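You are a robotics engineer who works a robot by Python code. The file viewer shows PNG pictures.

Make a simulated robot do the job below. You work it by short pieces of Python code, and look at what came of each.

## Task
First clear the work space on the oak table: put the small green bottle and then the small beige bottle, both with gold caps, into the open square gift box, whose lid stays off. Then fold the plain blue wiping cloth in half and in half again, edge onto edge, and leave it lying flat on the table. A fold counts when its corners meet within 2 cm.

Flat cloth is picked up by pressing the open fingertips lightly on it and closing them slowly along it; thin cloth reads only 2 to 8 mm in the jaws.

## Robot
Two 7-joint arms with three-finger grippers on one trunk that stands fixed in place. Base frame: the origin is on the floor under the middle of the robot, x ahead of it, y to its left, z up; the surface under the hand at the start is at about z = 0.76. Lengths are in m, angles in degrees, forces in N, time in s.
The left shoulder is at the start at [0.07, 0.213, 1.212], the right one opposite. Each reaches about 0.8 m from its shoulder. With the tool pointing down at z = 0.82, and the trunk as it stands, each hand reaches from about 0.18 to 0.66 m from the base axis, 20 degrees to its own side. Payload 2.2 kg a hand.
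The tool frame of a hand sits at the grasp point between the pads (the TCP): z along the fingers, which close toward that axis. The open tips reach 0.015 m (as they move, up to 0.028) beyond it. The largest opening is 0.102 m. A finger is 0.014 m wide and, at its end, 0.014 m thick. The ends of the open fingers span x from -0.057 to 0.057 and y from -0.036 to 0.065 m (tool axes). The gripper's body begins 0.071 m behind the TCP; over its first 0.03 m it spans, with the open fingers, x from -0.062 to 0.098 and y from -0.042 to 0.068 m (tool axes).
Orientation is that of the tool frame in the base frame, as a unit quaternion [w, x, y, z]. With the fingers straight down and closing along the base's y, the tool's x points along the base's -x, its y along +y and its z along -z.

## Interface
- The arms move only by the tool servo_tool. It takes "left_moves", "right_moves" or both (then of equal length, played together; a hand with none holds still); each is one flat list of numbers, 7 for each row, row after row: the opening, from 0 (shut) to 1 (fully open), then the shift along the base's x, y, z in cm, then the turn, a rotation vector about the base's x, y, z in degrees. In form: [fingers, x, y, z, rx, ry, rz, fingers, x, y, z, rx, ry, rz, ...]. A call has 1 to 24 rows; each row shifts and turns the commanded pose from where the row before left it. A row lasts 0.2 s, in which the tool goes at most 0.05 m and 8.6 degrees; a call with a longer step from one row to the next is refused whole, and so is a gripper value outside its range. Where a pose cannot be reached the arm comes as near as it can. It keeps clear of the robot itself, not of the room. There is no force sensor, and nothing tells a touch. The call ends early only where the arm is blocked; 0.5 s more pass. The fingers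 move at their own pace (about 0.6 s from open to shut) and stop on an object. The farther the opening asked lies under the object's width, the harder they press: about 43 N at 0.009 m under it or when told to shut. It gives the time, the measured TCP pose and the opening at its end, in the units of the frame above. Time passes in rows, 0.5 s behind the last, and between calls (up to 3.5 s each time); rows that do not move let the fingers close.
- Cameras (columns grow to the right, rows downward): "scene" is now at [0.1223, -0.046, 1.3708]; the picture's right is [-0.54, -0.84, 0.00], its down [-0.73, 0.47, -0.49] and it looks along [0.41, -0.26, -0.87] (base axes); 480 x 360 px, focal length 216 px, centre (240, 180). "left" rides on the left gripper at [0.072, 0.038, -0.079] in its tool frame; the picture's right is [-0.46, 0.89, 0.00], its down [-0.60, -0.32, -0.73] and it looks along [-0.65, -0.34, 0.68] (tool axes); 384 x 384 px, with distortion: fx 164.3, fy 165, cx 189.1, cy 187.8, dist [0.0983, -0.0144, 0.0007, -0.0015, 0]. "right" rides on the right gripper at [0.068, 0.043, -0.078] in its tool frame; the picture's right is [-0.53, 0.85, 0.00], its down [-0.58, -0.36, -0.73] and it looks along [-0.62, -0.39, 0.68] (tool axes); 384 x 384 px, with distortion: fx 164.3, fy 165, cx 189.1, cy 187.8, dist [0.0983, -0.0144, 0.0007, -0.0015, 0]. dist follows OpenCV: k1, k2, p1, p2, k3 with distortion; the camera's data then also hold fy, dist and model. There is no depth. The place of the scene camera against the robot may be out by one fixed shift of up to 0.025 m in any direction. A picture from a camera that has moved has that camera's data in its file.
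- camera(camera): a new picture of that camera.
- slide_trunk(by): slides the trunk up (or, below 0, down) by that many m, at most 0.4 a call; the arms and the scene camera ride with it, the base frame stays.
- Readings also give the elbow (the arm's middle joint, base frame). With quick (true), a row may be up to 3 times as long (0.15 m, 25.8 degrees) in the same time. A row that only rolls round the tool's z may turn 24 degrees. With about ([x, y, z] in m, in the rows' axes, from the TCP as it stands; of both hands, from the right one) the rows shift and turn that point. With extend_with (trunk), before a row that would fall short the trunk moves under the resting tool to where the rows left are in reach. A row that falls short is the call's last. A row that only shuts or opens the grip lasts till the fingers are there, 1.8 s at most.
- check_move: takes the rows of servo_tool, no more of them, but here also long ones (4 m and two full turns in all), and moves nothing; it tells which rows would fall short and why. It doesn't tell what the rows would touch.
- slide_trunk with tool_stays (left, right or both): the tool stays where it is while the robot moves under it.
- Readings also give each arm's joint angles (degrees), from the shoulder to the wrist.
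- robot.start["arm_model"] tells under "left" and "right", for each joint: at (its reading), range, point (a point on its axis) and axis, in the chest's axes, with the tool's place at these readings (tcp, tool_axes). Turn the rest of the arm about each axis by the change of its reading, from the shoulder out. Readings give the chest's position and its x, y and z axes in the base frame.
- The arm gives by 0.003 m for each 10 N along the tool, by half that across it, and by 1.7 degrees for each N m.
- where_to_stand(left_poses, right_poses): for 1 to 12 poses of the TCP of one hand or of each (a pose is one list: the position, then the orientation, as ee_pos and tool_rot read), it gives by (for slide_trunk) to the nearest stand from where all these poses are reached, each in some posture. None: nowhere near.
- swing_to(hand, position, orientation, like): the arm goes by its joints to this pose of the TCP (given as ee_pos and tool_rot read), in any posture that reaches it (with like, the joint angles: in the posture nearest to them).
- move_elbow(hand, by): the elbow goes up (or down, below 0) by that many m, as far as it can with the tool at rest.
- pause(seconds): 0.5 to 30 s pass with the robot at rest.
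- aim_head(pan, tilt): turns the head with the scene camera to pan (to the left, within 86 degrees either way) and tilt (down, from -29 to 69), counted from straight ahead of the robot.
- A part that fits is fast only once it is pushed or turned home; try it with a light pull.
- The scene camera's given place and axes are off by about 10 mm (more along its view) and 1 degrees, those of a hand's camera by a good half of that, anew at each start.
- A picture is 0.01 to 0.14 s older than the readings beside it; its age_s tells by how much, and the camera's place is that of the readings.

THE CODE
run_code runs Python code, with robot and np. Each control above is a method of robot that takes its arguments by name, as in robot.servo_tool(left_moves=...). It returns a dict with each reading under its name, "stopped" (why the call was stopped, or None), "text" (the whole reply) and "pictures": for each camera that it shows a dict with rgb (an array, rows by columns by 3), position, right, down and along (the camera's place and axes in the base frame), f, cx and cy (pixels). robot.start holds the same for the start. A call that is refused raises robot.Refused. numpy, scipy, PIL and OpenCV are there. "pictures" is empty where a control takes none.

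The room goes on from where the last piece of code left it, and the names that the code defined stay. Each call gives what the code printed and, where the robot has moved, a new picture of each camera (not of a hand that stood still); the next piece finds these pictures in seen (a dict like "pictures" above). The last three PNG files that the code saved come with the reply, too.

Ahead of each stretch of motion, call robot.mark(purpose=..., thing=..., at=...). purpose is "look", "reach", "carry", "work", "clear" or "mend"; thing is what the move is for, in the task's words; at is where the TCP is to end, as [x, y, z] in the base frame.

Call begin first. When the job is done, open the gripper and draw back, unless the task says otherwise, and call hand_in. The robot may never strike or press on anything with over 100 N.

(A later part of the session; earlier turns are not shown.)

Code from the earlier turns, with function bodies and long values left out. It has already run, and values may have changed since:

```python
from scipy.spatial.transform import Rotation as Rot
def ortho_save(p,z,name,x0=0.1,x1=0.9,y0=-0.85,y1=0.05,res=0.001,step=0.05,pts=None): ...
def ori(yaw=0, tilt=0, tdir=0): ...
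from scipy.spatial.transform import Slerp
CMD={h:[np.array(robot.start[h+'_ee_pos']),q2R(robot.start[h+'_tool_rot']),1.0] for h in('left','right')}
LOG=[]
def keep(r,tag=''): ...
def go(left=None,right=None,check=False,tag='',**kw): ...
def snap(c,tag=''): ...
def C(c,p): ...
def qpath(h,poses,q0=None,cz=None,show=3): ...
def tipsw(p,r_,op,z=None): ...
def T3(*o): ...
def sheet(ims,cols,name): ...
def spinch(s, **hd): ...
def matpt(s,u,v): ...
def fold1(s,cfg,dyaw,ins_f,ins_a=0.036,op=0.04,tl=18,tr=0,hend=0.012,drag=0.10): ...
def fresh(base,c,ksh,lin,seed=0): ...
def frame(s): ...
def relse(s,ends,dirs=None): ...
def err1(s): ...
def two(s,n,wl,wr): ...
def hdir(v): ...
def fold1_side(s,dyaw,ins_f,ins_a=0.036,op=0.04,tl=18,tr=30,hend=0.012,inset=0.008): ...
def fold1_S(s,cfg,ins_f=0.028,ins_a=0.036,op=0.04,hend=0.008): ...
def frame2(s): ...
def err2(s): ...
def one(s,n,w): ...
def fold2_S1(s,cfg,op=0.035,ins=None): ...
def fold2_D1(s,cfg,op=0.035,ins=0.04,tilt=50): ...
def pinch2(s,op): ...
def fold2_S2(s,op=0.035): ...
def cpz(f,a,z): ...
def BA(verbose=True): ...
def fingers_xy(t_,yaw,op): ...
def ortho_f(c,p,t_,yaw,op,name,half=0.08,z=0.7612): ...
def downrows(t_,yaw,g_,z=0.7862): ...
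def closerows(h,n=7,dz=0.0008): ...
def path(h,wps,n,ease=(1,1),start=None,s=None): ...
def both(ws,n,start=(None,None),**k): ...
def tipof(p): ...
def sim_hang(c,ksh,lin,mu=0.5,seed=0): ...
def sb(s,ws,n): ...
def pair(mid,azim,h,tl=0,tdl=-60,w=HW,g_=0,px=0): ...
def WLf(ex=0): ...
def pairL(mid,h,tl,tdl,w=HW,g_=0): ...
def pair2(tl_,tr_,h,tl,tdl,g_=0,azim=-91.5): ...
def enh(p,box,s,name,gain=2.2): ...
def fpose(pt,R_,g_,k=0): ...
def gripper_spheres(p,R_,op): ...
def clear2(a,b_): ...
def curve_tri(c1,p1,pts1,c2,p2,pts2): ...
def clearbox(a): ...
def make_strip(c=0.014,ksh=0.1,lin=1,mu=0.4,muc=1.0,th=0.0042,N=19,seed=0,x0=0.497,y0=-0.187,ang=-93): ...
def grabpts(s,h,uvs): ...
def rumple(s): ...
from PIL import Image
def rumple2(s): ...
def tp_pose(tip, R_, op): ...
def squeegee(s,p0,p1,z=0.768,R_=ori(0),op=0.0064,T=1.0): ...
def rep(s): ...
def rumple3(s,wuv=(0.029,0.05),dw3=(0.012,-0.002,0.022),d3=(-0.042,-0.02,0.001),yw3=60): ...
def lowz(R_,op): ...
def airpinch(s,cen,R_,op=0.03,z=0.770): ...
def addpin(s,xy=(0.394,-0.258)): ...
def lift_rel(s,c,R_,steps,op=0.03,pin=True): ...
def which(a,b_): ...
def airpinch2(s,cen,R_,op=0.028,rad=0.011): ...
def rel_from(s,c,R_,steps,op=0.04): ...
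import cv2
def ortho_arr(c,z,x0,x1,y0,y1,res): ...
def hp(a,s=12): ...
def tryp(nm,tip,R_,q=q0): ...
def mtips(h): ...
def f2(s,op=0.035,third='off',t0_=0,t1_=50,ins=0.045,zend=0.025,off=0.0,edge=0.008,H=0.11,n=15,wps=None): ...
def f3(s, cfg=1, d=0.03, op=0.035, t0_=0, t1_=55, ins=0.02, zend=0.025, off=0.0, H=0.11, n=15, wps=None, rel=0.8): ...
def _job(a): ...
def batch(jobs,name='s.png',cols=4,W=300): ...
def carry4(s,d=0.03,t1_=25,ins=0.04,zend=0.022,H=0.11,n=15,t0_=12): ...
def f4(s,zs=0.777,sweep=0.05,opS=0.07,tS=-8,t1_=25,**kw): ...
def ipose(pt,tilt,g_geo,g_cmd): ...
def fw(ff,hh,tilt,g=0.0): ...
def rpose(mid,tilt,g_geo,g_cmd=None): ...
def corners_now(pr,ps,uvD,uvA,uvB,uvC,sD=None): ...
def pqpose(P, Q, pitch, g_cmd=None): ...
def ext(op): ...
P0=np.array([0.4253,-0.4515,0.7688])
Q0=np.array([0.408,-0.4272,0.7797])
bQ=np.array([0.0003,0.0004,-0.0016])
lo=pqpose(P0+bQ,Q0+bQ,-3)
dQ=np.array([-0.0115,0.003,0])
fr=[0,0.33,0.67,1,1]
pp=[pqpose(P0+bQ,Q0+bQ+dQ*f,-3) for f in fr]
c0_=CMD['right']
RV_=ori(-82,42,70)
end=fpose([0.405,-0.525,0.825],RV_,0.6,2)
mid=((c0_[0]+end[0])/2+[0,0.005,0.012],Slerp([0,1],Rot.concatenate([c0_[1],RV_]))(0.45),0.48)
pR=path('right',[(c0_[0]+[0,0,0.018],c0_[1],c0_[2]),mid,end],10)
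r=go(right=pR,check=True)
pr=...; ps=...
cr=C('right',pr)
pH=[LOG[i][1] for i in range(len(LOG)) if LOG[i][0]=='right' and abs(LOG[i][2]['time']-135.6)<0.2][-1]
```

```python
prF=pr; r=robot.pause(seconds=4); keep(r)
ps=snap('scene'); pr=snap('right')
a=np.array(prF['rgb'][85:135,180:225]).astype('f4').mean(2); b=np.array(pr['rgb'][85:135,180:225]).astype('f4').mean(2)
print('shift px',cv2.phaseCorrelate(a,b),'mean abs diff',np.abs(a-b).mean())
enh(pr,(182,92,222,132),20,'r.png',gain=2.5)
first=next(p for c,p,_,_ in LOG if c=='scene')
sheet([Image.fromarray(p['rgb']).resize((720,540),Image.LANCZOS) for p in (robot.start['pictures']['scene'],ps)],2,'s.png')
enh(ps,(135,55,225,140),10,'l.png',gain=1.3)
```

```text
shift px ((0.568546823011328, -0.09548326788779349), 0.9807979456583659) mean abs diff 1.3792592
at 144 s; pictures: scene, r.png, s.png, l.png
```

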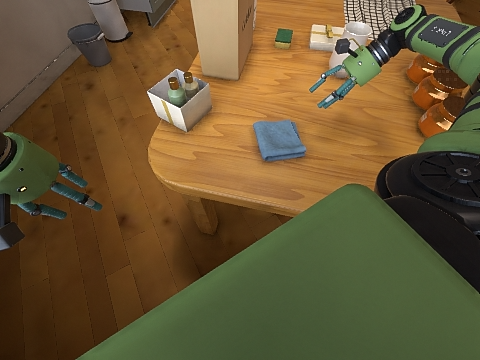

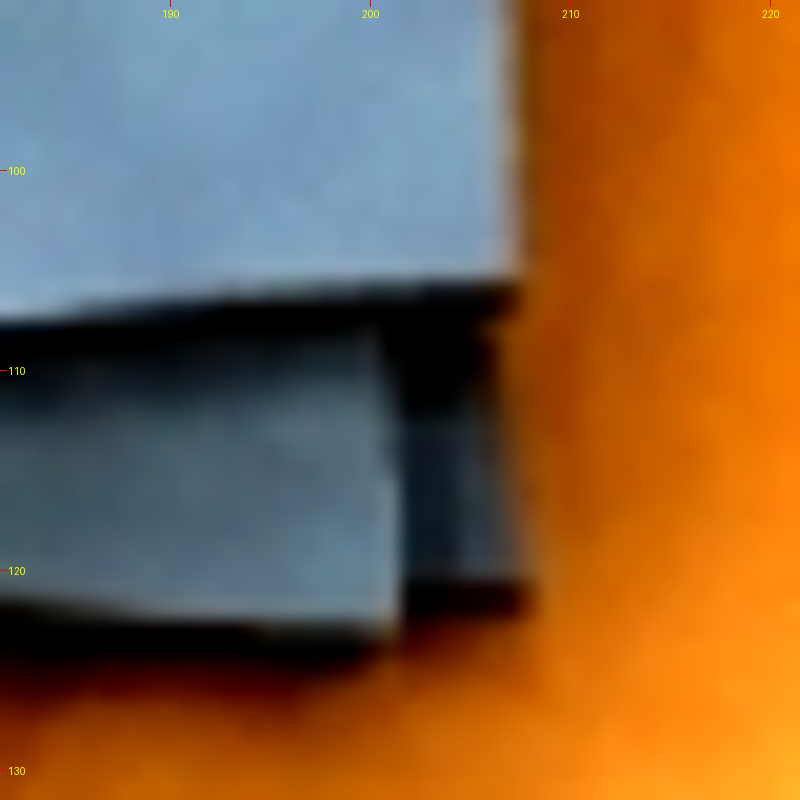

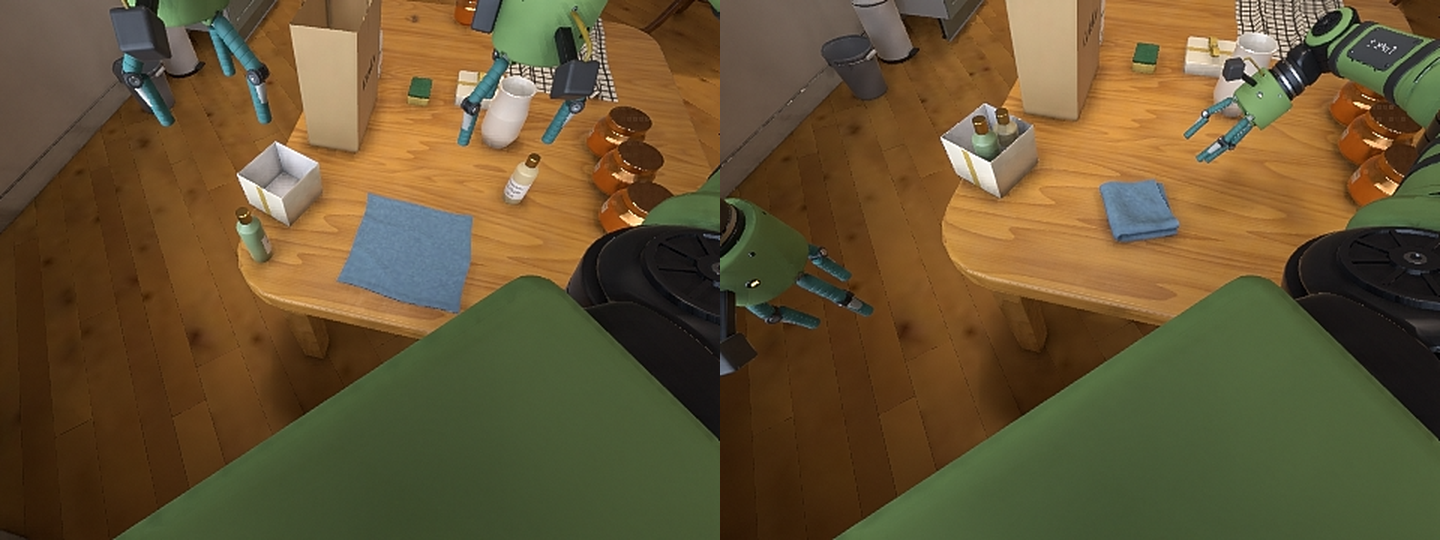

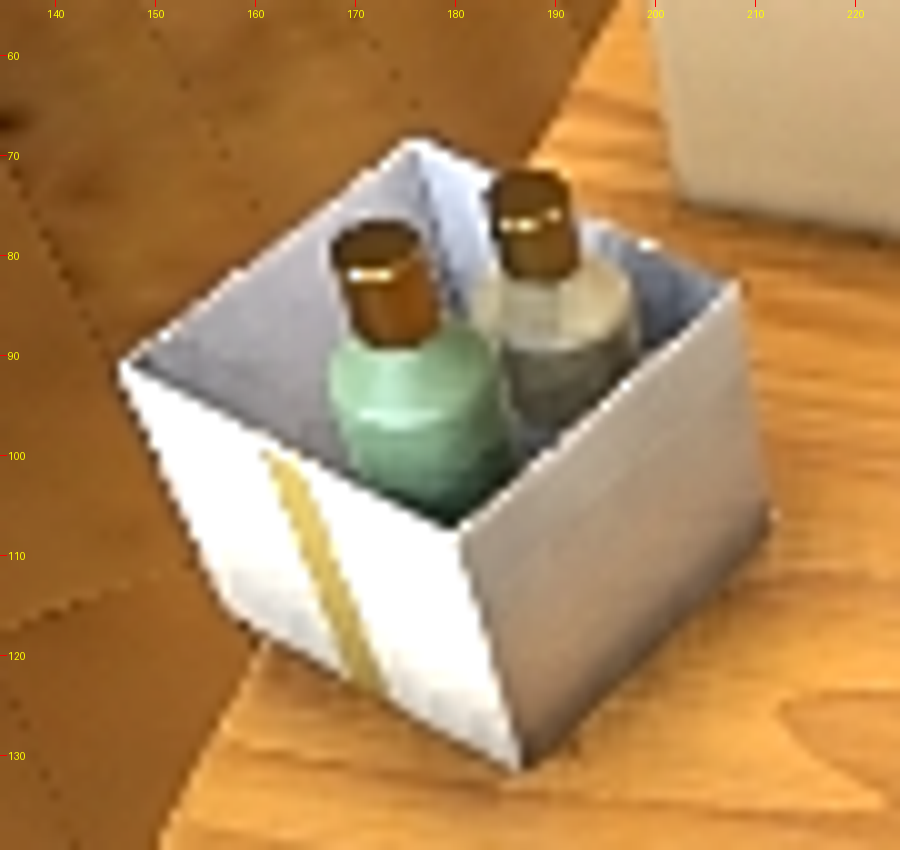

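```python
c0_=CMD['right']
end=(c0_[0]+[-0.01,0.0,0.09],ori(-82,40,70),1.0)
pR=path('right',[end],5)
r=go(right=pR,check=True)
if 'every row is in reach' in r['text']:
    robot.mark(purpose='clear',thing='blue wiping cloth',at=end[0].tolist())
    go(right=pR)
    ps=snap('scene'); pr=snap('right'); enh(pr,(90,0,270,140),5,'r.png',gain=1.5)
```

```text
right_moves 5 max step 2.26 0.5
every row is in reach
right pos [ 0.3988 -0.5196  0.9608] err mm [-0.4 -2.3  0.3] rot err [ 0.1  0.  -0.1] open 0.1002 q [73.2, 88.6, -70.4, 66.1, -51.5, 93.5, -118.3]
stopped None t 145.6 chest [0.0004, -0.0006, 1.1164]
at 146 s; pictures: scene, right, r.png
```

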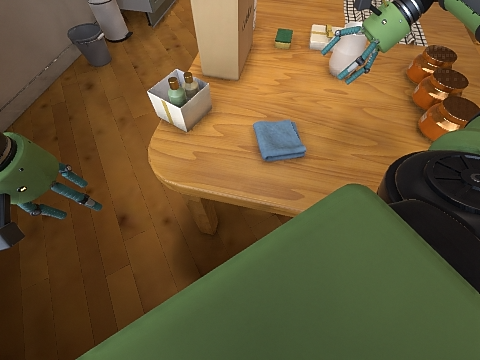

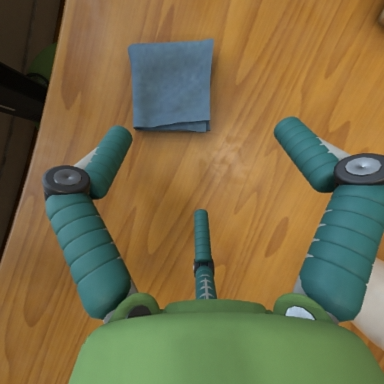

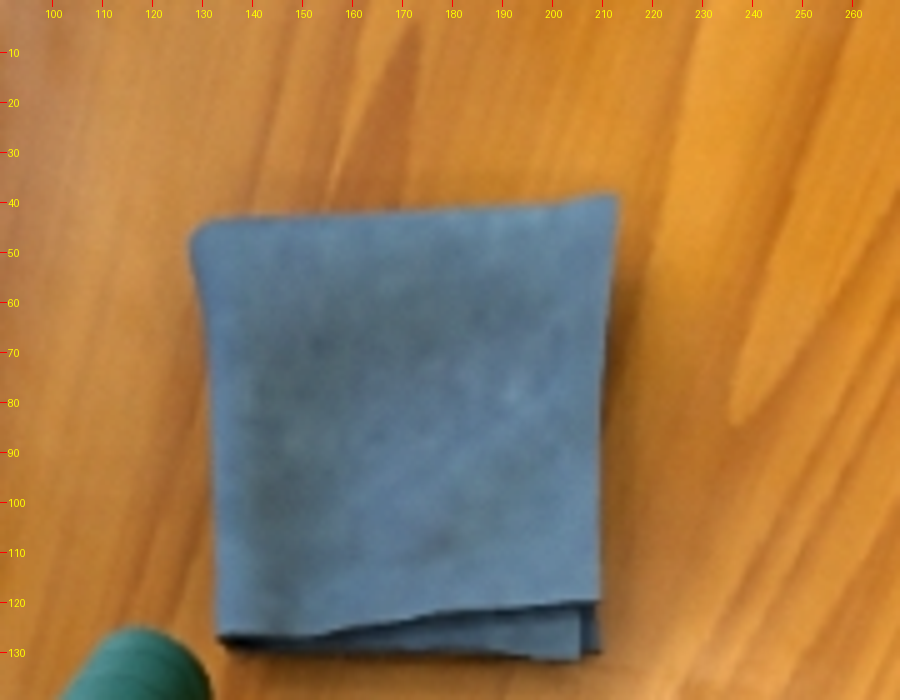

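Request:
hand_in()

```text
Handed in.
```

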